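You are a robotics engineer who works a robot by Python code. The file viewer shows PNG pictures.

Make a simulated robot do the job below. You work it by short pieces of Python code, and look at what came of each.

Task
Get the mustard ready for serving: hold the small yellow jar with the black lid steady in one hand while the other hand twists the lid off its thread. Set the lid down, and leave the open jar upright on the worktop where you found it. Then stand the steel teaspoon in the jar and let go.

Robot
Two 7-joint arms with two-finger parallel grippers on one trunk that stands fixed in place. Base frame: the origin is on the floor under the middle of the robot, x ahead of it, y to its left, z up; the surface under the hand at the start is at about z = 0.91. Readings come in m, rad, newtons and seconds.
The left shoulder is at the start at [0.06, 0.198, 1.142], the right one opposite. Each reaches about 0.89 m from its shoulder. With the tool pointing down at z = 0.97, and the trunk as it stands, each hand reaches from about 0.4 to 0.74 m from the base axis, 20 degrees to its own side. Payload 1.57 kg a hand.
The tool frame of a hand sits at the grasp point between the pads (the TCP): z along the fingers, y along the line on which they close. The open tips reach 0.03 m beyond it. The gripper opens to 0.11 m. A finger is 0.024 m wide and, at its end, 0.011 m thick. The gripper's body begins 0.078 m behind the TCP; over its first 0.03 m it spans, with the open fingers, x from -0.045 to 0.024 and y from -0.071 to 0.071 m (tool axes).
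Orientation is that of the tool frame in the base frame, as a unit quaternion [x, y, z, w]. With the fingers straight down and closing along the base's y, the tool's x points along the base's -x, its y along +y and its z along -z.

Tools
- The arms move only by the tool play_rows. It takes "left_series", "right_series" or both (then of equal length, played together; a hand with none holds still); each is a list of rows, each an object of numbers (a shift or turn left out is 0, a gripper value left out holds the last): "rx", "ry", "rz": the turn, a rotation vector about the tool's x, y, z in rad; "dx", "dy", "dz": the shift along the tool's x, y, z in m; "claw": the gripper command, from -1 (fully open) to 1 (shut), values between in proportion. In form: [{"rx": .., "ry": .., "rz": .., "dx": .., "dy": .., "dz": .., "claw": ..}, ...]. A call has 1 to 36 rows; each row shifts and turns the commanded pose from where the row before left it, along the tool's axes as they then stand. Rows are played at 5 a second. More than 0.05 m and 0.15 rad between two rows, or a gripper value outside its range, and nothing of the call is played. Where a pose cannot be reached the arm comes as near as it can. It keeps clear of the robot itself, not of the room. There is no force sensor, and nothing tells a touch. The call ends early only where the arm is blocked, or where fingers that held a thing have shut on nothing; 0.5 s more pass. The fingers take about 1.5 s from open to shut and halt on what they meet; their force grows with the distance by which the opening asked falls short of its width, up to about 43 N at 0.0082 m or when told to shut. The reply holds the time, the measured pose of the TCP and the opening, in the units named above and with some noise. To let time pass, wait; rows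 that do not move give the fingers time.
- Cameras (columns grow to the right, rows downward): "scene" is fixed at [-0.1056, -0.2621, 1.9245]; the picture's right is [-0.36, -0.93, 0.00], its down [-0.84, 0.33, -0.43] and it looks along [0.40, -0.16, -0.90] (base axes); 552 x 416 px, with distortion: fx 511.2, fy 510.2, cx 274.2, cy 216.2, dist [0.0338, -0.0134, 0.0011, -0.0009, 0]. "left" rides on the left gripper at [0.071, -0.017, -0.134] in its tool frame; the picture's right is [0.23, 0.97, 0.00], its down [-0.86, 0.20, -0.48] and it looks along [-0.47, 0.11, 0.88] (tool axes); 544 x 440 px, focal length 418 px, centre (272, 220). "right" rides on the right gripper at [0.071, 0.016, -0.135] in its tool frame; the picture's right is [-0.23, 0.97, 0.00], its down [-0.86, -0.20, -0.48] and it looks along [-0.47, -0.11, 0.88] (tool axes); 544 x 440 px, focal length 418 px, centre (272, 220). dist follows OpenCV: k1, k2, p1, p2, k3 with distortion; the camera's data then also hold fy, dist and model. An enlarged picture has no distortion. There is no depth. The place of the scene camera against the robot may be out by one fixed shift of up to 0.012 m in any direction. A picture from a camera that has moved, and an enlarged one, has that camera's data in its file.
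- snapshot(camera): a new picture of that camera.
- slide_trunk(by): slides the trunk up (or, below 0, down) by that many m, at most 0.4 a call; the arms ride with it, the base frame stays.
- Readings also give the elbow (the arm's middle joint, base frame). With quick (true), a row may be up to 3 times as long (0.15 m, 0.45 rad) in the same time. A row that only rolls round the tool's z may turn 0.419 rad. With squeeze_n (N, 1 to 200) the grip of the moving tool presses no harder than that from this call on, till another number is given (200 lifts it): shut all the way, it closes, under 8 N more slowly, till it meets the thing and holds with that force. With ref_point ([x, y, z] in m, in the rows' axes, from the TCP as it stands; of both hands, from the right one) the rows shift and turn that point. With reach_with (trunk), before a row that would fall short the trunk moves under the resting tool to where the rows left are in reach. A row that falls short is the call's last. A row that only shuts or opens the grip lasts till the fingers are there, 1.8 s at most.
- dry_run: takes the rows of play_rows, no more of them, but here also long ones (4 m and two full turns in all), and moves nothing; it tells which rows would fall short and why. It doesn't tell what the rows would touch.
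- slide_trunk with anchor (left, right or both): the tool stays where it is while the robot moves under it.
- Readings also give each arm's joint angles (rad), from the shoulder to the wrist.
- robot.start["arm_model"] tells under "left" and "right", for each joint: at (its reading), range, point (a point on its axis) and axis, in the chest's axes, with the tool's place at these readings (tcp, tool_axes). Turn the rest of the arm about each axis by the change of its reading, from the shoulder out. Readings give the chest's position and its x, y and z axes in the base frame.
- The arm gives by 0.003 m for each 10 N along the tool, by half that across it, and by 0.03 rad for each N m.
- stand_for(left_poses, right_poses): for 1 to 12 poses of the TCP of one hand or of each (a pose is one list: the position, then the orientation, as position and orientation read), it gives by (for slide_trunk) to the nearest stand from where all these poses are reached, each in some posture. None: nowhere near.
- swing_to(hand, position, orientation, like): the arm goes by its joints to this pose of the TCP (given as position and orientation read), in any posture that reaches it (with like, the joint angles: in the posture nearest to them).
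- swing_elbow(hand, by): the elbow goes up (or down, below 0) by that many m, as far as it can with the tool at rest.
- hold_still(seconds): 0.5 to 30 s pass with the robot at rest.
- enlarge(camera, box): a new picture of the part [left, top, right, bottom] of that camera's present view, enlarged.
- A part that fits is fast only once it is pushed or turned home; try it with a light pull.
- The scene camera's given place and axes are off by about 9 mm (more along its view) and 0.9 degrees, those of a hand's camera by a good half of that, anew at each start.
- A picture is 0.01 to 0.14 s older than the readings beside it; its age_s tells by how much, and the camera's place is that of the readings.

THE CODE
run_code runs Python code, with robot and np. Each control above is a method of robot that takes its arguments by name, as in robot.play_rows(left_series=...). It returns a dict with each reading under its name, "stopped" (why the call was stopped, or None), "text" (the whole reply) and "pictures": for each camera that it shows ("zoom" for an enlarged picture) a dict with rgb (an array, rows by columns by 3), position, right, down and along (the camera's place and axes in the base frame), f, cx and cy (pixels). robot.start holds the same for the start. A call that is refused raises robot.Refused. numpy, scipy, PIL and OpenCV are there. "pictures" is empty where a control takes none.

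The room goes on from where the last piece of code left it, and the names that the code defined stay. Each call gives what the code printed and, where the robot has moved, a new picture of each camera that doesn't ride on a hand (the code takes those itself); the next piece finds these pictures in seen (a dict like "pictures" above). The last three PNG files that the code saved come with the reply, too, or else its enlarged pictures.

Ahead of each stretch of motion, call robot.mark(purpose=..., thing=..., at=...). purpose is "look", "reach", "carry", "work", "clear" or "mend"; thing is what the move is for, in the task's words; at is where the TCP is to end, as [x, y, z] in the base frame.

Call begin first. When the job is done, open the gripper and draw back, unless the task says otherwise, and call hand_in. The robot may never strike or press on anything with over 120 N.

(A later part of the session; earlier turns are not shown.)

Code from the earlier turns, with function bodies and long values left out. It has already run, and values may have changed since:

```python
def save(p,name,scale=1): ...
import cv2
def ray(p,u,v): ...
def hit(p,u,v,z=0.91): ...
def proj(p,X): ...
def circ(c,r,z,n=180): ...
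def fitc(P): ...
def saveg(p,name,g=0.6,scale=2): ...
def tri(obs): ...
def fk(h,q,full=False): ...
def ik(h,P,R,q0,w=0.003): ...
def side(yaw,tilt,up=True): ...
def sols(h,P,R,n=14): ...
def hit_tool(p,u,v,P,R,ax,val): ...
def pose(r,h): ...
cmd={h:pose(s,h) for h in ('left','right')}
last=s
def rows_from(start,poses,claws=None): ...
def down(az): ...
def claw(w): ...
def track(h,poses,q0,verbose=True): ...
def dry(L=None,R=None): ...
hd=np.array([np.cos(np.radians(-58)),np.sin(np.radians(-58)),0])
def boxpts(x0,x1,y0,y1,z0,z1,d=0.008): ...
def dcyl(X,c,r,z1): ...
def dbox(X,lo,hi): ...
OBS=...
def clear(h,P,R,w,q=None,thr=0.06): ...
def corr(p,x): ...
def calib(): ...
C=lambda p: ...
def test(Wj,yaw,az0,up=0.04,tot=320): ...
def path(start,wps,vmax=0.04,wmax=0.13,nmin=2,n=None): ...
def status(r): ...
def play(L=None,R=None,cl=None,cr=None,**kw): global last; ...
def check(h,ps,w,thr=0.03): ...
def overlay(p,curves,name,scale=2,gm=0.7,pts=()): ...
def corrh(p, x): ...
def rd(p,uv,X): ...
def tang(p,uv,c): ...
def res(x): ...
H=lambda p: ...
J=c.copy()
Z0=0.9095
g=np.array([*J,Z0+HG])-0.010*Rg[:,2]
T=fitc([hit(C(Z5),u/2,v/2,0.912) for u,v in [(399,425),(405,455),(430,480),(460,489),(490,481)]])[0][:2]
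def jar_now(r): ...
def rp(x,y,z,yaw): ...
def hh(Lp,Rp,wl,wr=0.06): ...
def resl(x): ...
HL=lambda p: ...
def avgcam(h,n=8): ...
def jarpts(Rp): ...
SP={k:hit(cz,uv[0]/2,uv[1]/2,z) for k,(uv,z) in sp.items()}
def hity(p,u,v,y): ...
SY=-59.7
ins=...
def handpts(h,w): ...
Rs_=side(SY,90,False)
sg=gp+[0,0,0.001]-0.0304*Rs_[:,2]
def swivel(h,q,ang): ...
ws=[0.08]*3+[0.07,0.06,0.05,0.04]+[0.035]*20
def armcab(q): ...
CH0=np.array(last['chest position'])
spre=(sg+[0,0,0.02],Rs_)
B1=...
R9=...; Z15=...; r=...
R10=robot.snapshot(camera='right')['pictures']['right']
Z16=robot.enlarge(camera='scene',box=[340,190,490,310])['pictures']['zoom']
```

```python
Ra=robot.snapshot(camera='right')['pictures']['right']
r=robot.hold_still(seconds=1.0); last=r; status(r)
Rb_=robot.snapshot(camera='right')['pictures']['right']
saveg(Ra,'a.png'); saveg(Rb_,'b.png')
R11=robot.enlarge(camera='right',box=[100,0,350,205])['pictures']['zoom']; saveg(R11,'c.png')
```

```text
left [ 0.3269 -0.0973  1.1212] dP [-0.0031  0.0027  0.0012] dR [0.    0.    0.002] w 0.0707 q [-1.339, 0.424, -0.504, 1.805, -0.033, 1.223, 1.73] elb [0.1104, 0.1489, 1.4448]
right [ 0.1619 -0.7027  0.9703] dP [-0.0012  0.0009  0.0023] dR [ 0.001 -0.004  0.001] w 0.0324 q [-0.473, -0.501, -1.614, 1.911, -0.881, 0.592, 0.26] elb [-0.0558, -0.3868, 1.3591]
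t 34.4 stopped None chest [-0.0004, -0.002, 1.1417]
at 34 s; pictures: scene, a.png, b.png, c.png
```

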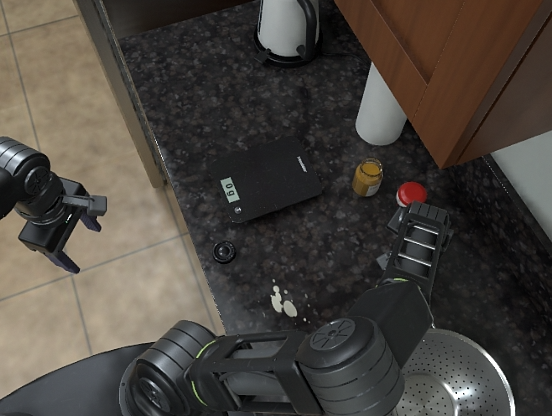

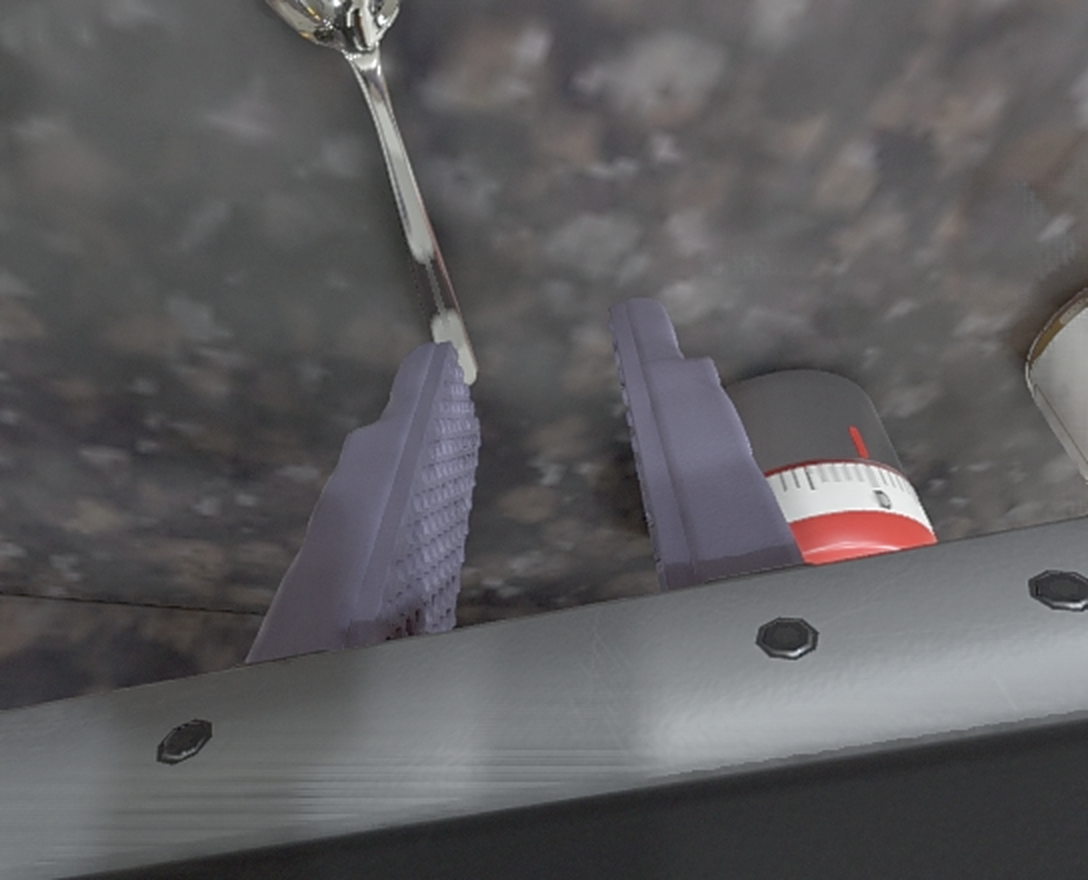

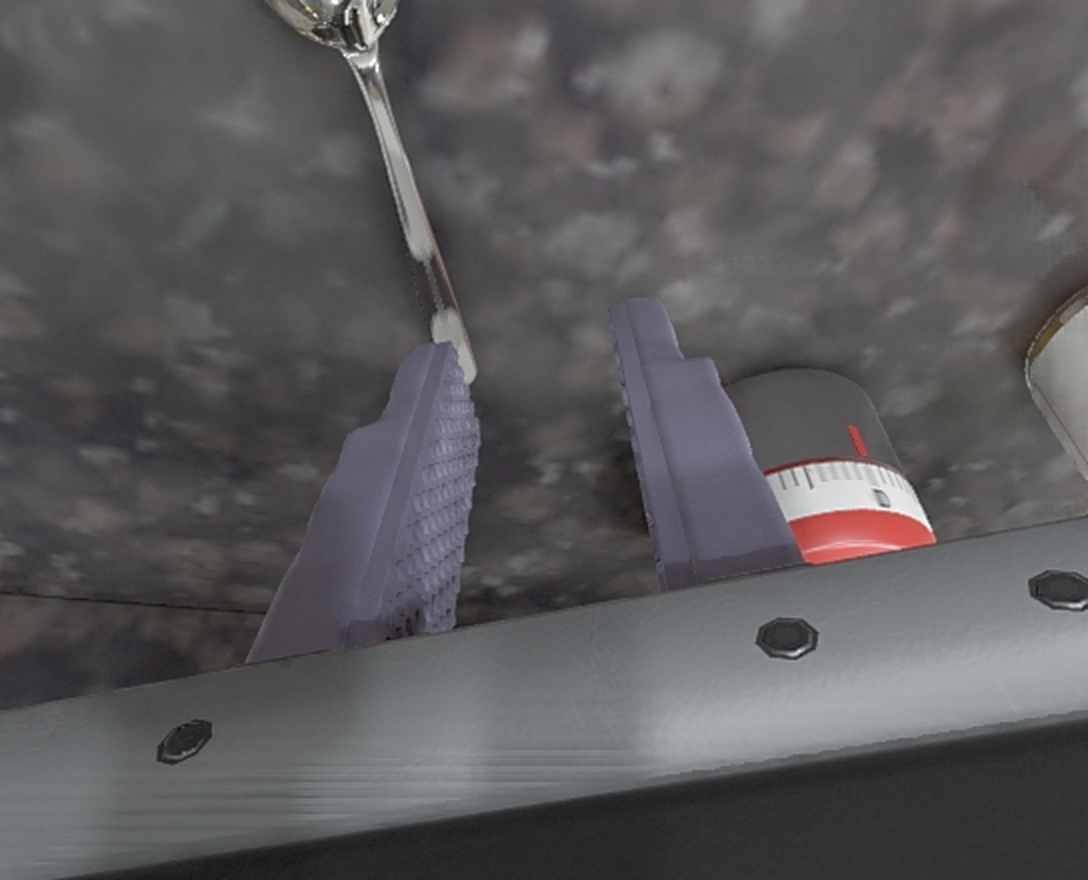

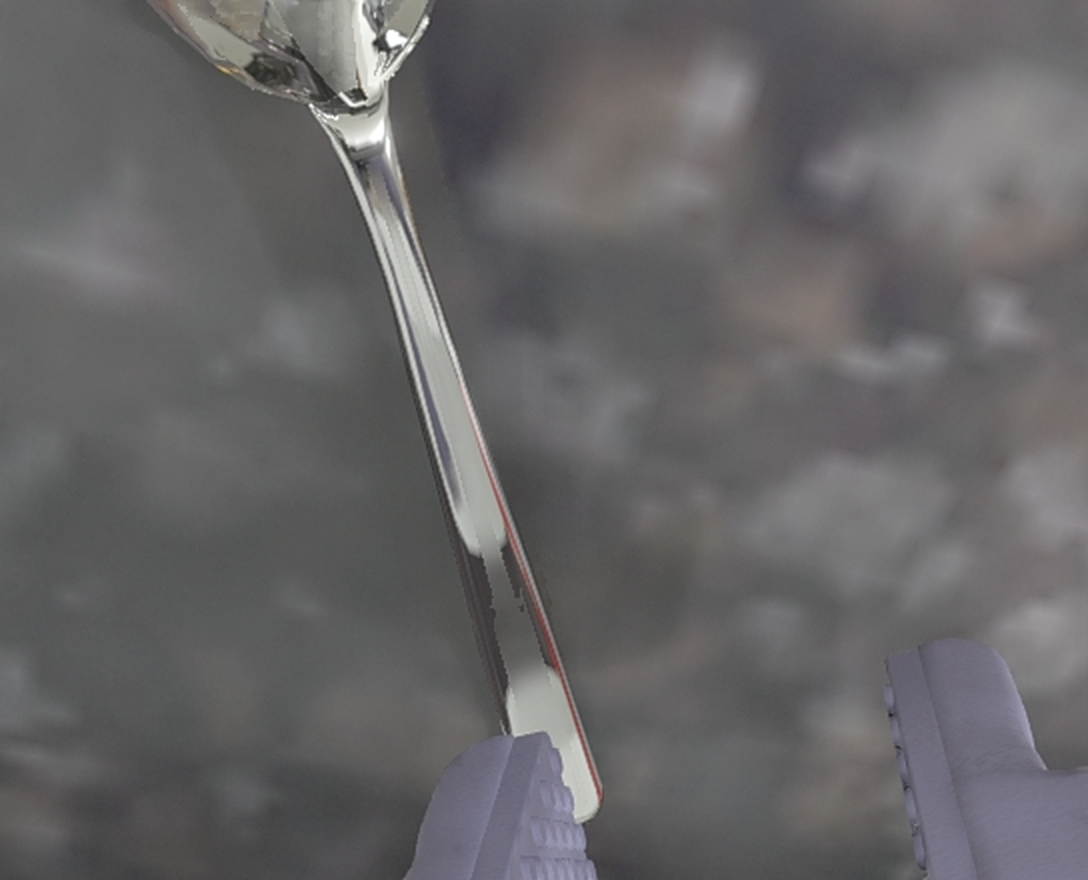

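```python
hz=H(R11)
ne=hit(hz,350/2,105/2,.918); en=hit(hz,572/2,823/2,.912)
print(ne,en,np.linalg.norm((en-ne)[:2]),[hit(hz,a/2,b/2,z) for a,b,z in((441,400,.917),(497,560,.915),(535,700,.913))])
d=en-ne; SY=np.degrees(np.arctan2(d[1],d[0])); print(SY)
su=np.array([np.cos(np.radians(SY)),np.sin(np.radians(SY)),0]); sn=np.array([-su[1],su[0],0])
gp=en-0.030*su; gp[2]=Z0
LEAN=4
Rs_=side(SY,90+LEAN,False); sg=gp+[0,0,0.001]-0.0304*Rs_[:,2]; spre=(sg+[0,0,0.02],Rs_)
B2=path(cmd['right'],[spre],vmax=0.03,wmax=0.125)
q=last['right_joint angles']
for p,r_ in B2+[(sg,Rs_)]:
    q=track('right',[(p,r_)],q,False); print('  ',p.round(3),q.round(2),fk('right',q,True)[2][3].round(2),armcab(q)[:3],clear('right',p,r_,0.032,None,0.05))
dry(R=B2+[(sg,Rs_)])
```

```text
[ 0.1201 -0.6638  0.918 ] [ 0.1594 -0.7462  0.912 ] 0.09134195097247705 [array([ 0.1324, -0.6892,  0.917 ]), array([ 0.1417, -0.7075,  0.915 ]), array([ 0.1503, -0.7269,  0.913 ])]
-64.47025665418678
   [ 0.161 -0.706  0.967] [-0.55 -0.52 -1.66  1.85 -0.87  0.69  0.25] [-0.05 -0.4   1.35] [0.05  0.069 0.088] {'timer': 0.038, 'top': 0.024}
   [ 0.157 -0.71   0.965] [-0.68 -0.56 -1.74  1.72 -0.84  0.87  0.23] [-0.05 -0.41  1.34] [0.039 0.06  0.082] {'timer': 0.042, 'top': 0.023}
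   [ 0.153 -0.715  0.964] [-0.82 -0.61 -1.81  1.58 -0.84  1.05  0.22] [-0.04 -0.43  1.32] [0.034 0.057 0.081] {'timer': 0.045, 'top': 0.022}
   [ 0.149 -0.719  0.962] [-0.96 -0.67 -1.89  1.42 -0.84  1.23  0.21] [-0.03 -0.45  1.3 ] [0.033 0.059 0.085] {'timer': 0.045, 'top': 0.021}
   [ 0.147 -0.721  0.961] [-1.02 -0.7  -1.92  1.34 -0.85  1.31  0.2 ] [-0.02 -0.46  1.29] [0.034 0.061 0.088] {'timer': 0.045, 'top': 0.02}
   [ 0.147 -0.721  0.941] [-1.04 -0.73 -1.95  1.35 -0.87  1.28  0.21] [-0.02 -0.46  1.28] [0.049 0.075 0.1  ] {'timer': 0.044, 'top': -0.0}
every row is in reach
at 34 s; pictures: scene
```

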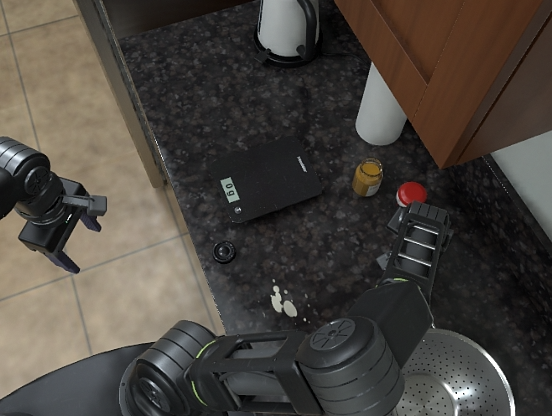

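```python
robot.mark(purpose='reach',thing='steel teaspoon',at=sg.tolist())
r=play(R=B2)
R12=robot.snapshot(camera='right')['pictures']['right']; PR12=pose(last,'right')
overlay(H(R12),[],'a.png',gm=0.6,pts=[ne,en,gp+[0,0,.004]])
R13=robot.enlarge(camera='right',box=[110,0,430,290])['pictures']['zoom']; saveg(R13,'b.png')
```

```text
left [ 0.327  -0.0972  1.1212] dP [-0.003   0.0028  0.0012] dR [0.    0.    0.003] w 0.0707 q [-1.339, 0.422, -0.504, 1.806, -0.033, 1.223, 1.73] elb [0.1104, 0.1489, 1.4448]
right [ 0.1476 -0.7192  0.9608] dP [ 0.0002  0.0018 -0.    ] dR [-0.003 -0.002  0.001] w 0.0324 q [-1.023, -0.663, -1.96, 1.361, -0.798, 1.281, 0.18] elb [-0.0139, -0.4562, 1.2992]
t 35.9 stopped None chest [-0.0003, -0.0022, 1.1414]
at 36 s; pictures: scene, a.png, b.png
```

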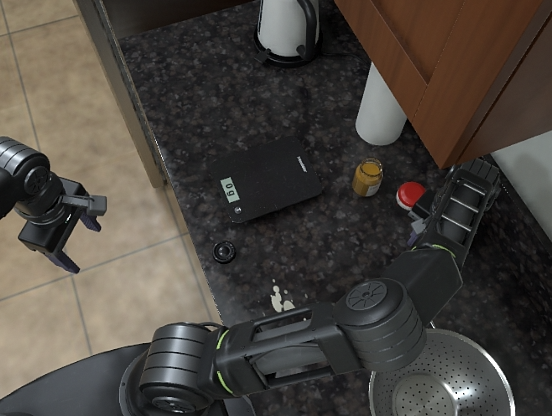

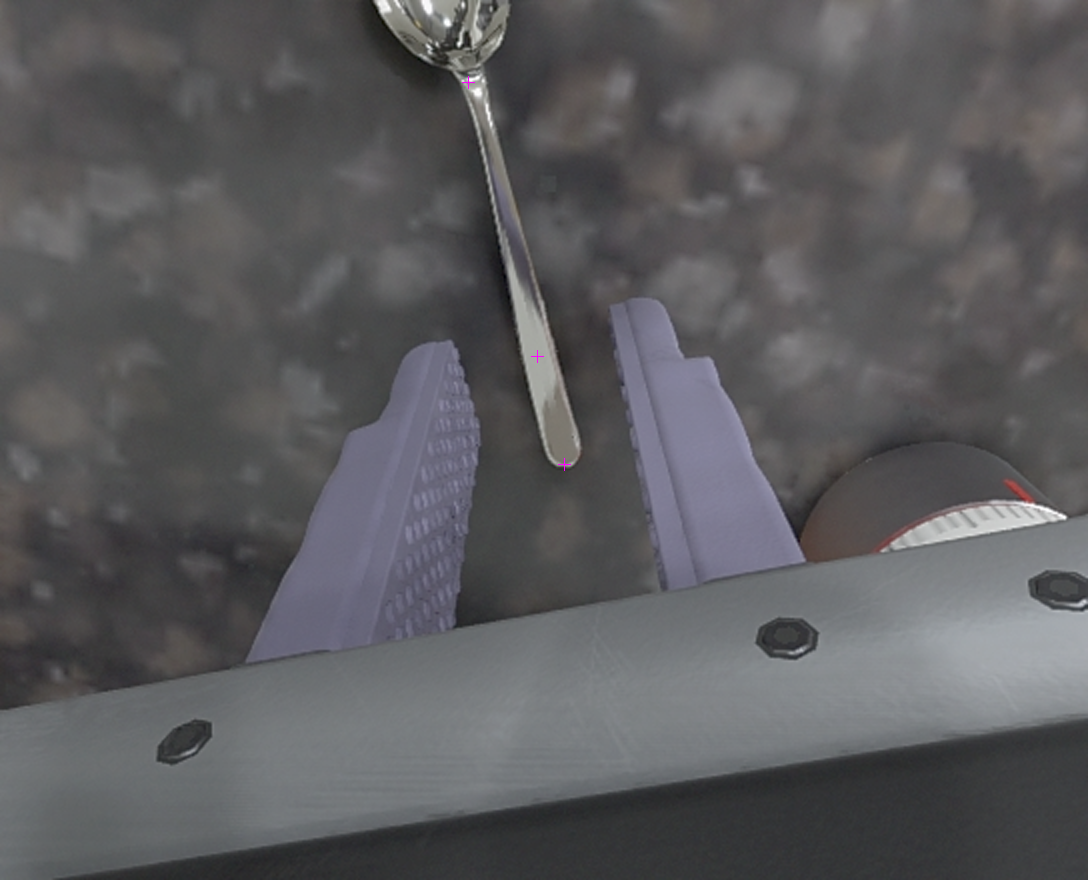

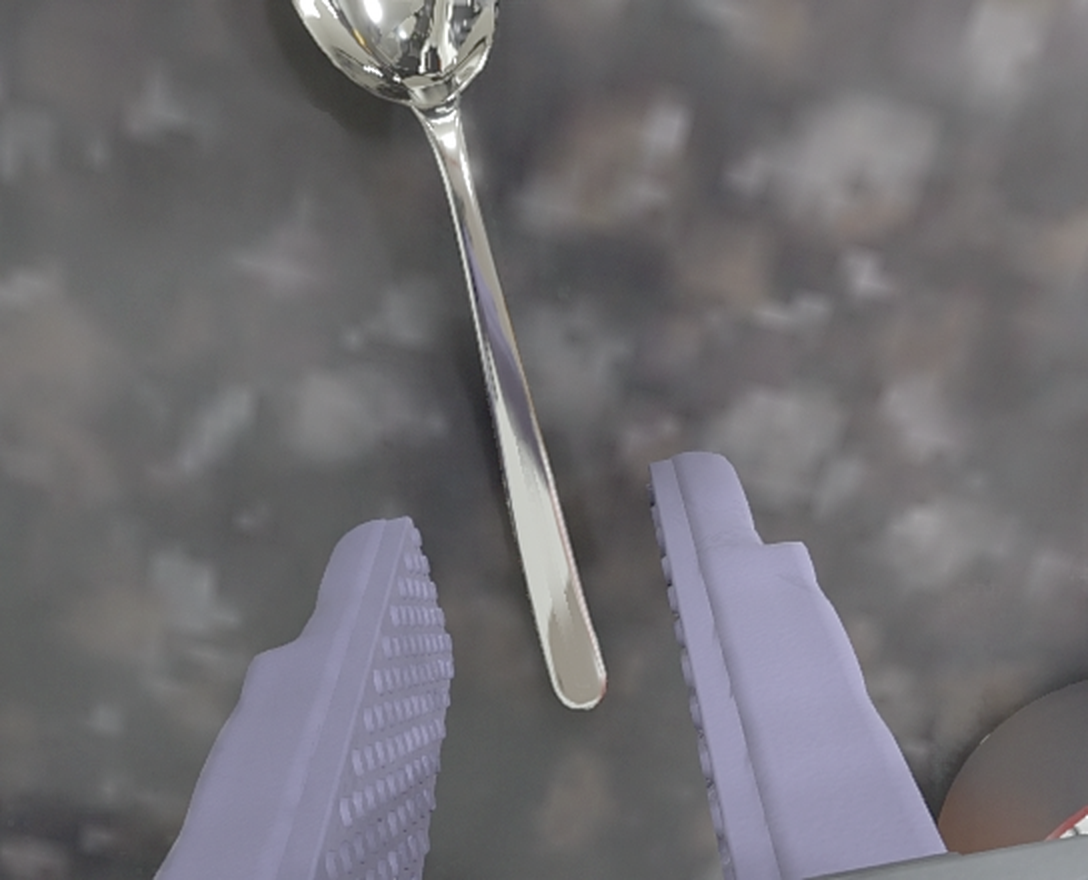

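```python
ne3=tri([(H(R11),352/2,112/2),(H(R13),436/2,108/2)]); en3=tri([(H(R11),575/2,823/2),(H(R13),583/2,710/2)]); print(ne3,en3)
P,R=PR12
for X in (ne3[0],en3[0]): print(R.T@(X-P))
def ncc(pa,pb,xr,yr,z):
    xs,ys=np.meshgrid(np.arange(*xr,0.0007),np.arange(*yr,0.0007)); X=np.stack([xs.ravel(),ys.ravel(),np.full(xs.size,z)],1); o=[]
    for p in(pa,pb):
        uv=(proj(p,X)-0.5).astype(np.float32); gimg=np.asarray(p['rgb']).astype(np.float32).mean(2)
        a=cv2.remap(gimg,uv[:,0].reshape(xs.shape),uv[:,1].reshape(xs.shape),cv2.INTER_LINEAR); a=cv2.GaussianBlur(a,(0,0),1)-cv2.GaussianBlur(a,(0,0),12); o.append(a/np.linalg.norm(a))
    return float((o[0]*o[1]).sum())
for xr,yr in (((0.155,0.2),(-0.685,-0.65)),((0.07,0.11),(-0.74,-0.69))):
    print([(round(z,3),round(ncc(H(Rb_),H(R12),xr,yr,z),3)) for z in np.arange(0.903,0.917,0.0015)])
```

```text
(array([ 0.1203, -0.6616,  0.9236]), [0.0001, 0.0001]) (array([ 0.1602, -0.7478,  0.9103]), [0.0001, 0.0001])
[0.0612 0.0002 0.0413]
[-0.0345 -0.0011  0.0483]
[(np.float64(0.903), 0.554), (np.float64(0.904), 0.678), (np.float64(0.906), 0.791), (np.float64(0.907), 0.88), (np.float64(0.909), 0.933), (np.float64(0.91), 0.941), (np.float64(0.912), 0.902), (np.float64(0.913), 0.825), (np.float64(0.915), 0.724), (np.float64(0.916), 0.616)]
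[(np.float64(0.903), 0.553), (np.float64(0.904), 0.623), (np.float64(0.906), 0.707), (np.float64(0.907), 0.803), (np.float64(0.909), 0.864), (np.float64(0.91), 0.874), (np.float64(0.912), 0.835), (np.float64(0.913), 0.763), (np.float64(0.915), 0.672), (np.float64(0.916), 0.565)]
at 36 s; pictures: none, as the robot has not moved
```

```python
sg2=sg+0.0015*su-0.0005*sn; sg2[2]=0.9405
robot.mark(purpose='reach',thing='steel teaspoon',at=sg2.tolist())
A=[(sg2+[0,0,z],Rs_) for z in (0.012,0.004,0.0,0.0)]
r=play(R=A,cr=[None,None,None,1],squeeze_n=22)
R14=robot.snapshot(camera='right')['pictures']['right']; PR14=pose(last,'right')
overlay(H(R14),[],'a.png',gm=0.6,pts=[ne3[0],en3[0]])
R15=robot.enlarge(camera='right',box=[190,120,350,260])['pictures']['zoom']; saveg(R15,'b.png')
```

```text
left [ 0.327  -0.0974  1.1212] dP [-0.003   0.0026  0.0012] dR [0.    0.    0.002] w 0.0707 q [-1.339, 0.422, -0.504, 1.805, -0.033, 1.223, 1.73] elb [0.1104, 0.1489, 1.4448]
right [ 0.1469 -0.7211  0.941 ] dP [-0.0007  0.0015  0.0005] dR [ 0.002 -0.002  0.002] w 0.0076 q [-1.045, -0.7, -1.984, 1.36, -0.824, 1.258, 0.188] elb [-0.0166, -0.4615, 1.2847]
t 38.4 stopped None chest [-0.0003, -0.0023, 1.1414]
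at 38 s; pictures: scene, a.png, b.png
```

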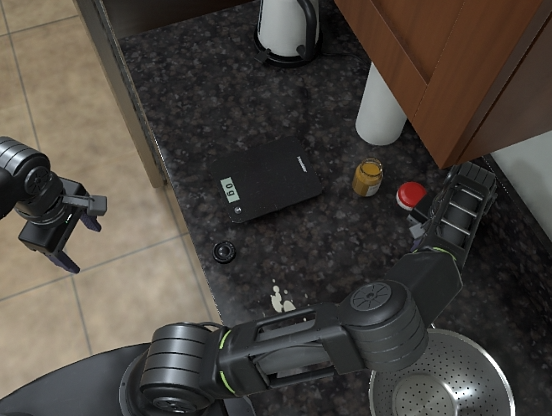

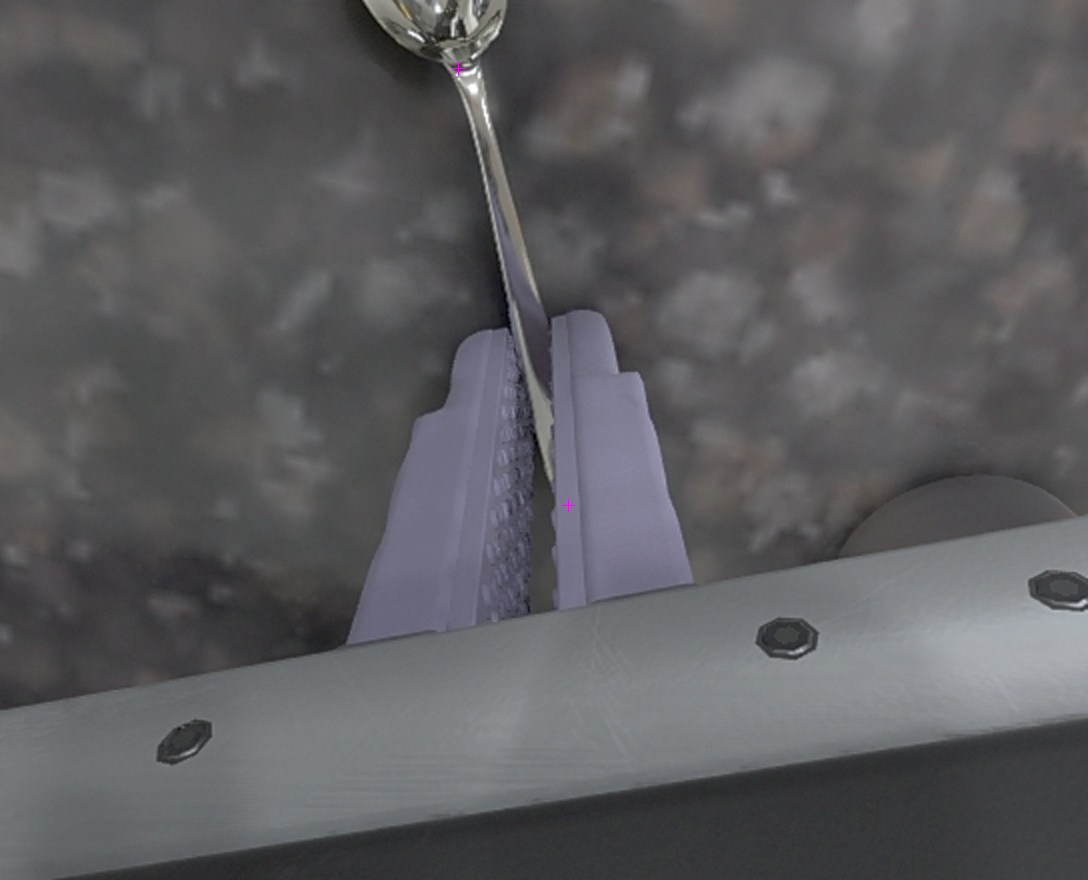

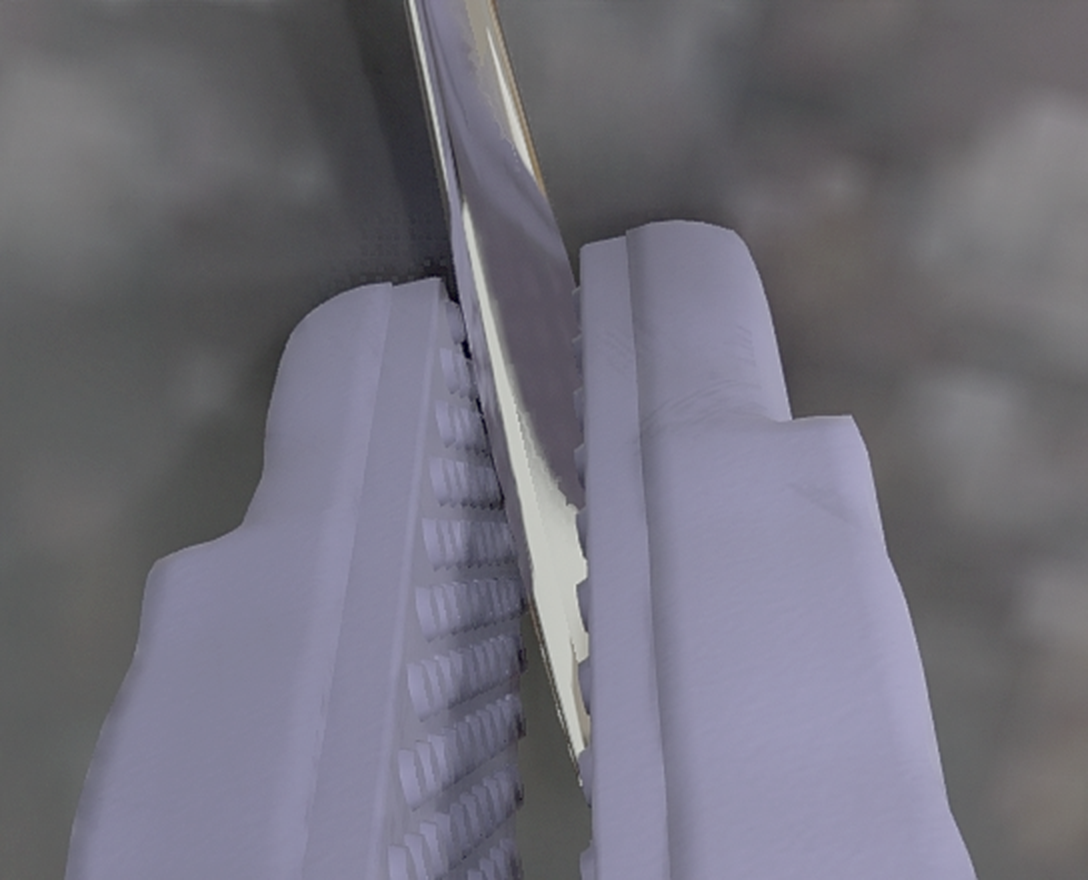

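```python
P,R=PR14
tipw=ne3[0]-0.046*su; tipw[2]=0.918; botw=ne3[0]-0.022*su; botw[2]=0.910
spt=np.array([R.T@(X-P) for X in (tipw,botw,ne3[0],en3[0])]); print(spt)
o=fitc([hit(C(Z15),a/2,b/2,0.997) for a,b in [(288,228),(320,166),(396,141),(478,170),(522,245),(502,305),(425,341),(335,310)]]); print('mouth',o)
J2=o[0][:2]
tipT=np.array([0.107,0,0.030])
spp=np.vstack([np.linspace(spt[0],spt[1],4),np.linspace(spt[1],spt[2],4),np.linspace(spt[2],spt[3],8),spt[1]+[0,.014,-.008],spt[1]-[0,.014,.008]])
YI=-68; TI=8
Ri=side(YI,TI,False); hi_=np.array([np.cos(np.radians(YI)),np.sin(np.radians(YI)),0])
def ins(z,off=0.0): return (np.array([*J2,z])+off*hi_-Ri@tipT,Ri)
C1=path(cmd['right'],[(sg2+[0,0.002,0.02],side(SY,92,False)),(np.array([0.16,-0.69,1.0]),side(-65,70,False)),(np.array([0.215,-0.65,1.068]),side(-66,40,False)),(np.array([0.285,-0.648,1.12]),side(-67,17,False)),ins(1.013,0.002)],vmax=0.03,wmax=0.125)
q=last['right_joint angles']
for p,r_ in C1+[ins(0.96,-0.004),ins(0.917,-0.01)]:
    q=track('right',[(p,r_)],q,False); X=spp@r_.T+p
    print('  ',p.round(3),q.round(2),armcab(q)[:2],clear('right',p,r_,0.008,None,0.04),'spoon',{k:round(float(f(X).min()),3) for k,f in OBS.items() if f(X).min()<0.04})
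dry(R=C1+[ins(0.96,-0.004),ins(0.917,-0.01)])
```

```text
[[ 0.1093  0.0018  0.0308]
 [ 0.0848  0.0017  0.0371]
 [ 0.0638  0.0017  0.0219]
 [-0.0319  0.0003  0.0285]]
mouth (array([ 0.3337, -0.6838,  0.0222]), np.float64(0.0006358435356333264))
   [ 0.148 -0.721  0.956] [-1.02 -0.67 -1.96  1.37 -0.81  1.25  0.19] [0.036 0.061] {'top': 0.015} spoon {'top': 0.012}
   [ 0.148 -0.717  0.971] [-0.9  -0.59 -1.89  1.49 -0.78  1.13  0.2 ] [0.026 0.049] {'top': 0.03} spoon {'top': 0.02}
   [ 0.151 -0.708  0.982] [-0.71 -0.5  -1.77  1.66 -0.75  0.95  0.23] [0.021 0.042] {'cab': 0.033} spoon {'top': 0.022}
   [ 0.156 -0.697  0.992] [-0.49 -0.44 -1.6   1.82 -0.75  0.78  0.27] [0.023 0.043] {'cab': 0.025} spoon {'top': 0.023}
   [ 0.162 -0.687  1.005] [-0.26 -0.42 -1.39  1.96 -0.81  0.62  0.35] [0.033 0.051] {'cab': 0.019} spoon {'top': 0.025}
   [ 0.171 -0.676  1.019] [-0.04 -0.42 -1.18  2.09 -0.93  0.49  0.5 ] [0.049 0.064] {} spoon {'top': 0.029}
   [ 0.183 -0.664  1.035] [ 0.18 -0.42 -0.97  2.21 -1.13  0.37  0.73] [0.071 0.082] {} spoon {'top': 0.036}
   [ 0.198 -0.655  1.05 ] [ 0.3  -0.44 -0.82  2.31 -1.53  0.31  1.16] [0.095 0.102] {} spoon {}
   [ 0.213 -0.65   1.066] [ 0.16 -0.55 -0.86  2.39 -1.95  0.43  1.53] [0.117 0.121] {} spoon {}
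   [ 0.23  -0.649  1.083] [ 0.04 -0.62 -0.89  2.44 -2.19  0.57  1.73] [0.134 0.137] {} spoon {}
   [ 0.25  -0.648  1.102] [-0.06 -0.64 -0.92  2.47 -2.37  0.71  1.89] [0.15  0.148] {} spoon {}
   [ 0.272 -0.648  1.116] [-0.17 -0.62 -0.98  2.49 -2.53  0.85  2.04] [0.162 0.156] {} spoon {}
   [ 0.295 -0.65   1.121] [-0.32 -0.53 -1.1   2.48 -2.68  0.99  2.2 ] [0.166 0.155] {} spoon {'jar': 0.022}
   [ 0.316 -0.663  1.123] [-0.49 -0.44 -1.27  2.42 -2.76  1.07  2.32] [0.155 0.142] {} spoon {'jar': 0.013}
   [ 0.329 -0.672  1.123] [-0.65 -0.4  -1.43  2.38 -2.8   1.12  2.37] [0.146 0.132] {} spoon {'jar': 0.014}
   [ 0.327 -0.666  1.07 ] [-1.66 -0.15 -2.57  2.39 -2.86  1.18  2.77] [0.159 0.141] {} spoon {'jar': -0.026}
   [ 0.324 -0.661  1.027] [-1.68 -0.31 -2.57  2.38 -2.86  1.31  2.72] [0.141 0.13 ] {'jar': 0.014} spoon {'top': 0.005, 'jar': -0.027}
every row is in reach
at 38 s; pictures: scene
```

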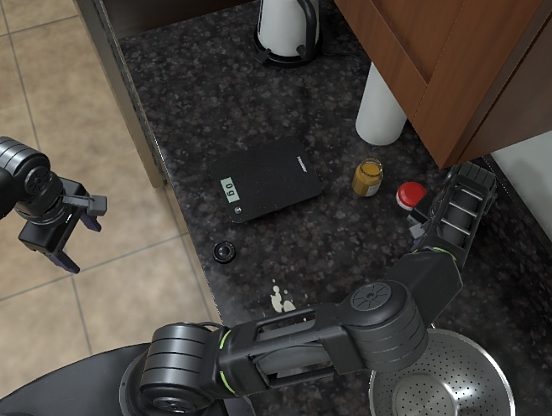

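```python
tipT=np.array([0.1085,0.0005,0.030])
def plan(YI_,TI_,ymid,show=True):
    global Ri,hi_
    Ri=side(YI_,TI_,False); hi_=np.array([np.cos(np.radians(YI_)),np.sin(np.radians(YI_)),0])
    C1=path(cmd['right'],[(sg2+[0,0.004,0.018],side(SY,91,False)),(np.array([0.16,-0.685,0.997]),side(ymid[0],70,False)),(np.array([0.222,-0.65,1.066]),side(ymid[1],40,False)),(np.array([0.292,-0.652,1.121]),side(ymid[2],19,False)),ins(1.013,0.002)],vmax=0.03,wmax=0.125)
    I=[ins(0.985,0),ins(0.95,-0.005),ins(0.917,-0.011)]
    q=last['right_joint angles']; print('plan',YI_,TI_,ymid)
    for i,(p,r_) in enumerate(C1+I):
        q=track('right',[(p,r_)],q,False)
        if i>2 and show: print('  ',p.round(3),q.round(2),armcab(q)[:1])
    dry(R=C1+I); return C1
_=plan(-82,12,(-68,-76,-81))
_=plan(-66,10,(-58,-48,-57))
```

```text
plan -82 12 (-68, -76, -81)
   [ 0.158 -0.688  0.993] [-0.39 -0.39 -1.53  1.9  -0.76  0.69  0.35] [0.029]
   [ 0.166 -0.678  1.007] [-0.13 -0.37 -1.28  2.04 -0.87  0.55  0.52] [0.043]
   [ 0.178 -0.667  1.023] [ 0.09 -0.37 -1.03  2.17 -1.1   0.45  0.81] [0.063]
   [ 0.193 -0.658  1.039] [ 0.21 -0.39 -0.86  2.27 -1.47  0.43  1.23] [0.09]
   [ 0.21  -0.651  1.055] [ 0.18 -0.44 -0.81  2.35 -1.81  0.53  1.61] [0.115]
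   [ 0.229 -0.65   1.072] [ 0.11 -0.44 -0.79  2.4  -2.03  0.66  1.87] [0.136]
   [ 0.25  -0.65   1.094] [ 0.06 -0.4  -0.75  2.41 -2.14  0.79  2.04] [0.152]
   [ 0.275 -0.651  1.114] [ 0.01 -0.31 -0.73  2.4  -2.22  0.92  2.2 ] [0.165]
   [ 0.299 -0.654  1.122] [-0.02 -0.17 -0.73  2.37 -2.28  1.03  2.36] [0.175]
   [ 0.32  -0.668  1.125] [-0.01 -0.04 -0.74  2.3  -2.31  1.04  2.46] [0.17]
   [ 0.333 -0.679  1.125] [-0.    0.04 -0.75  2.25 -2.32  1.04  2.53] [0.166]
   [ 0.332 -0.677  1.097] [ 0.03  0.14 -0.76  2.26 -2.36  1.05  2.65] [0.175]
   [ 0.332 -0.672  1.062] [ 0.08  0.27 -0.74  2.27 -2.4   1.08  2.8 ] [0.185]
   [ 0.331 -0.666  1.029] [ 0.13  0.39 -0.72  2.27 -2.41  1.11  2.92] [0.193]
every row is in reach
plan -66 10 (-58, -48, -57)
   [ 0.157 -0.69   0.991] [-0.44 -0.48 -1.54  1.86 -0.78  0.76  0.18] [0.031]
   [ 0.163 -0.68   1.004] [-0.25 -0.51 -1.36  1.98 -0.84  0.64  0.2 ] [0.041]
   [ 0.174 -0.67   1.018] [-0.1  -0.55 -1.22  2.09 -0.9   0.52  0.24] [0.054]
   [ 0.187 -0.661  1.033] [ 0.01 -0.58 -1.12  2.18 -0.97  0.4   0.28] [0.071]
   [ 0.203 -0.653  1.048] [ 0.11 -0.58 -1.03  2.26 -1.04  0.26  0.33] [0.087]
   [ 0.22  -0.65   1.064] [ 0.23 -0.54 -0.96  2.31 -1.07  0.08  0.37] [0.1]
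   [ 0.238 -0.65   1.082] [ 0.56 -0.39 -0.68  2.37 -0.81 -0.17  0.26] [0.112]
   [ 0.259 -0.651  1.102] [ 0.78 -0.35 -0.43  2.41 -0.48 -0.32  0.06] [0.124]
   [ 0.282 -0.651  1.118] [ 0.85 -0.31 -0.28  2.44 -0.2  -0.48 -0.11] [0.14]
   [ 0.303 -0.655  1.123] [ 0.86 -0.23 -0.19  2.45  0.04 -0.67 -0.25] [0.157]
   [ 0.32  -0.667  1.125] [ 0.83 -0.13 -0.14  2.4   0.2  -0.82 -0.33] [0.16]
   [ 0.33  -0.676  1.125] [ 0.82 -0.06 -0.12  2.37  0.28 -0.9  -0.36] [0.159]
   [ 0.329 -0.674  1.097] [ 0.83  0.02 -0.13  2.38  0.24 -0.99 -0.3 ] [0.163]
   [ 0.327 -0.67   1.062] [ 0.84  0.13 -0.14  2.38  0.2  -1.1  -0.24] [0.163]
   [ 0.324 -0.664  1.029] [ 0.86  0.24 -0.14  2.38  0.17 -1.2  -0.2 ] [0.157]
every row is in reach
at 38 s; pictures: scene
```

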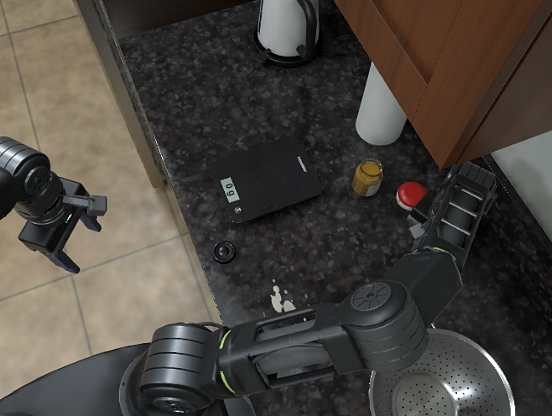

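```python
C1=plan(-64,10,(-56,-45,-55),show=False)
C1[-1]=ins(1.012,0.0)
mn={}
for p,r_ in C1:
    X=spp@r_.T+p
    for k,v in list(clear('right',p,r_,0.008,None,0.05).items())+[('sp_'+k,float(f(X).min())) for k,f in OBS.items()]: mn[k]=round(min(mn.get(k,9),v),3)
print(mn)
if min(mn.values())>0.008:
    robot.mark(purpose='carry',thing='steel teaspoon',at=ins(0.917)[0].tolist())
    r=play(R=C1)
    P,R=pose(last,'right'); X=spt@R.T+P; print(X)
    R16=robot.snapshot(camera='right')['pictures']['right']
    overlay(H(R16),[circ(J2,.0222,.997)],'a.png',gm=0.7,pts=list(X))
    Z17=robot.enlarge(camera='scene',box=[320,105,440,200])['pictures']['zoom']
    overlay(C(Z17),[circ(J2,.0222,.997)],'b.png',pts=list(X)+[P+R@[-.0115,0,.0304]])
```

```text
plan -64 10 (-56, -45, -55)
every row is in reach
{'top': 0.015, 'sp_timer': 0.047, 'sp_roll': 0.097, 'sp_top': 0.011, 'sp_scale': 0.11, 'sp_cab': 0.159, 'sp_wall': 0.149, 'sp_splash': 0.132, 'sp_col': 0.062, 'sp_jar': 0.014, 'cab': 0.027}
left [ 0.3274 -0.0972  1.121 ] dP [-0.0026  0.0028  0.001 ] dR [0.    0.    0.002] w 0.0707 q [-1.339, 0.424, -0.504, 1.805, -0.033, 1.223, 1.73] elb [0.1104, 0.1489, 1.4448]
right [ 0.3286 -0.6724  1.1243] dP [0.     0.002  0.0002] dR [ 0.003 -0.003  0.001] w 0.007 q [0.846, -0.082, -0.113, 2.382, 0.201, -0.885, -0.309] elb [0.0654, -0.3144, 1.4278]
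t 41.9 stopped None chest [0.0001, -0.0017, 1.1414]
[[ 0.3355 -0.6815  1.0113]
 [ 0.34   -0.6909  1.0343]
 [ 0.3349 -0.6809  1.0577]
 [ 0.3436 -0.7025  1.1507]]
at 42 s; pictures: scene, a.png, b.png
```

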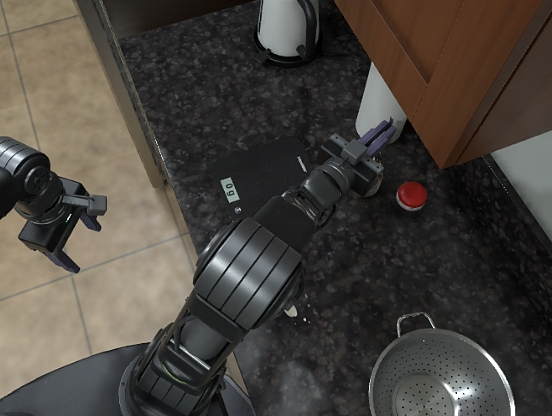

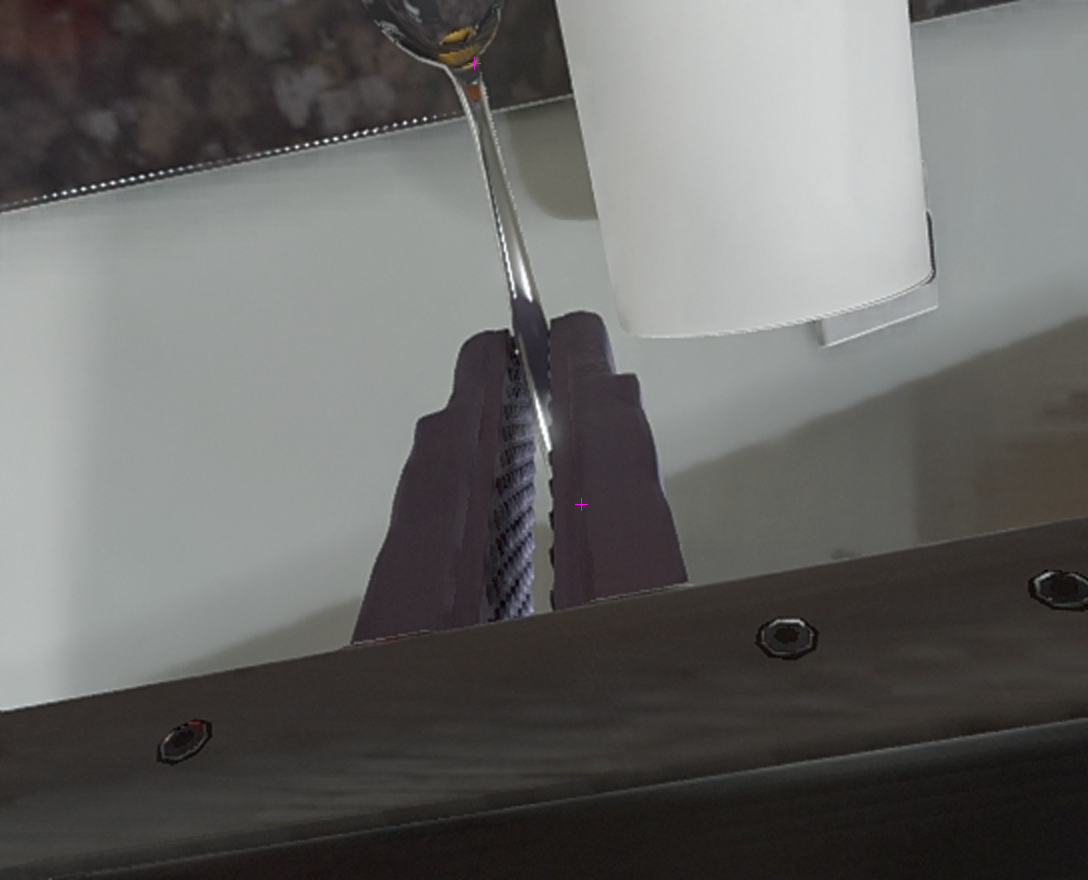

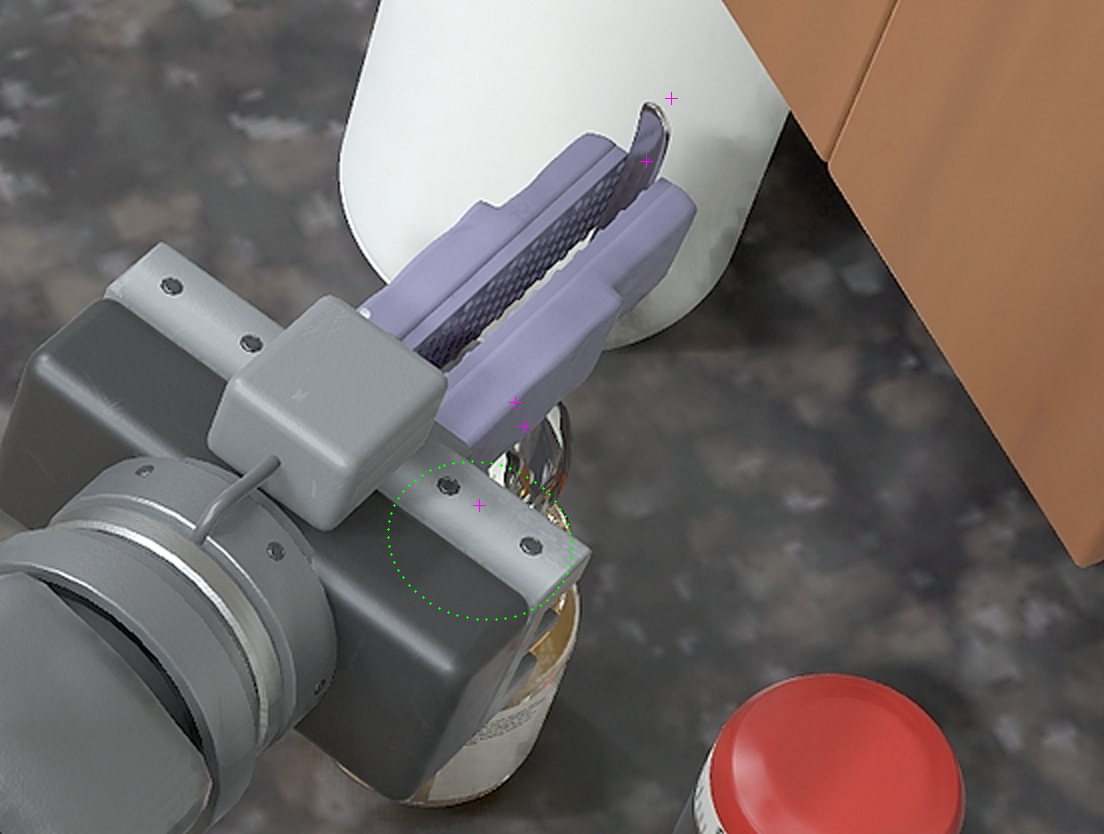

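```python
a_=np.linspace(0,2*np.pi,120)
bowl=np.stack([0.0845+0.022*np.cos(a_),0.0142*np.sin(a_),0.0265+0.004*np.cos(a_)],1)
overlay(C(Z17),[bowl@R.T+P],'c.png')
uv=proj(C(Z17),bowl@R.T+P)*2; print('bowl right edge',uv[uv[:,0].argmax()])
if abs(uv[:,0].max()-572)<14:
    I1=[ins(z,o) for z,o in ((1.005,0),(0.993,0),(0.98,0),(0.966,0),(0.955,0))]
    r=play(R=I1)
    P,R=pose(last,'right'); X=spt@R.T+P
    R17=robot.snapshot(camera='right')['pictures']['right']
    overlay(H(R17),[circ(J2,.0222,.997)],'a.png',gm=0.7)
    Z18=robot.enlarge(camera='scene',box=[320,115,440,210])['pictures']['zoom']
    overlay(C(Z18),[circ(J2,.0222,.997)],'b.png')
```

```text
bowl right edge [558.3436 466.7261]
left [ 0.329  -0.0984  1.1216] dP [-0.001   0.0016  0.0016] dR [0.    0.    0.002] w 0.0707 q [-1.339, 0.424, -0.503, 1.805, -0.033, 1.223, 1.73] elb [0.1104, 0.1489, 1.4448]
right [ 0.3282 -0.6738  1.0665] dP [-0.0004  0.0006 -0.0006] dR [ 0.004 -0.004  0.002] w 0.007 q [0.862, 0.105, -0.143, 2.381, 0.127, -1.058, -0.213] elb [0.0991, -0.3536, 1.4092]
t 43.2 stopped None chest [0.0009, -0.0012, 1.141]
at 43 s; pictures: scene, c.png, a.png, b.png
```

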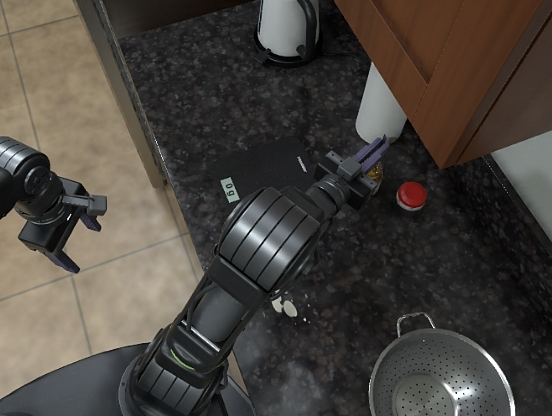

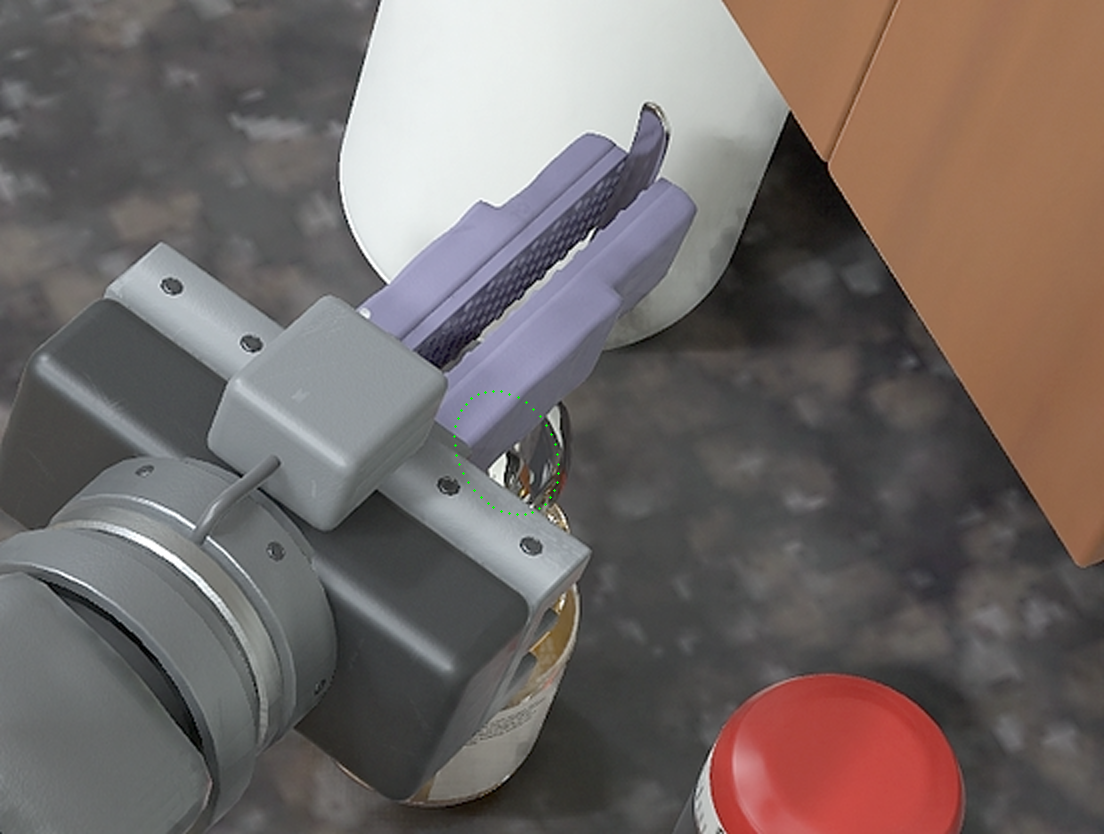

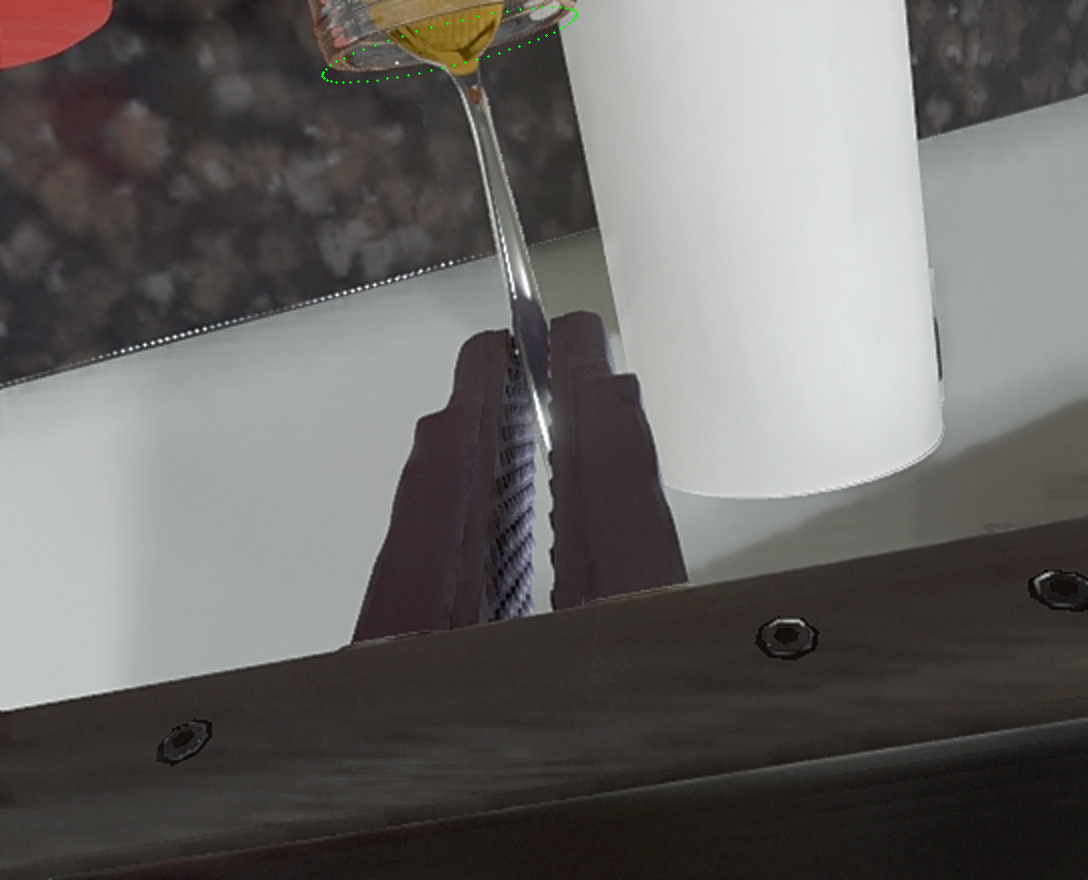

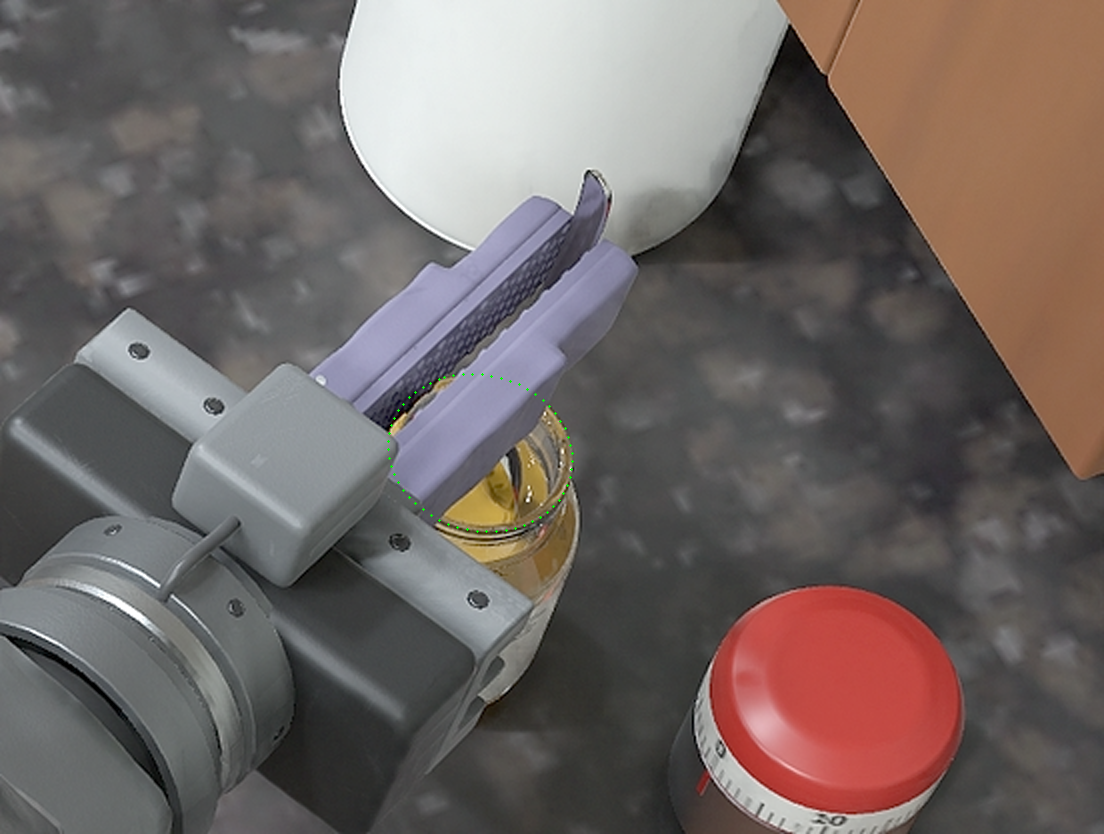

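```python
I2=[ins(z,o) for z,o in ((0.945,0),(0.933,-0.001),(0.923,-0.002),(0.917,-0.002),(0.9145,-0.002))]
robot.mark(purpose='carry',thing='steel teaspoon',at=I2[-1][0].tolist())
r=play(R=I2)
R18=robot.snapshot(camera='right')['pictures']['right']
overlay(H(R18),[circ(J2,.0222,.997)],'a.png',gm=0.7)
Z19=robot.enlarge(camera='scene',box=[320,115,440,210])['pictures']['zoom']
overlay(C(Z19),[circ(J2,.0222,.997)],'b.png')
```

```text
left [ 0.329  -0.0983  1.1216] dP [-0.001   0.0017  0.0016] dR [0.    0.    0.002] w 0.0707 q [-1.339, 0.424, -0.503, 1.803, -0.033, 1.223, 1.73] elb [0.1104, 0.1489, 1.4448]
right [ 0.3283 -0.6706  1.0282] dP [0.0006 0.002  0.0016] dR [ 0.005 -0.003  0.006] w 0.007 q [0.876, 0.241, -0.157, 2.368, 0.098, -1.175, -0.162] elb [0.1272, -0.381, 1.3858]
t 45.0 stopped None chest [0.0009, -0.0012, 1.141]
at 45 s; pictures: scene, a.png, b.png
```

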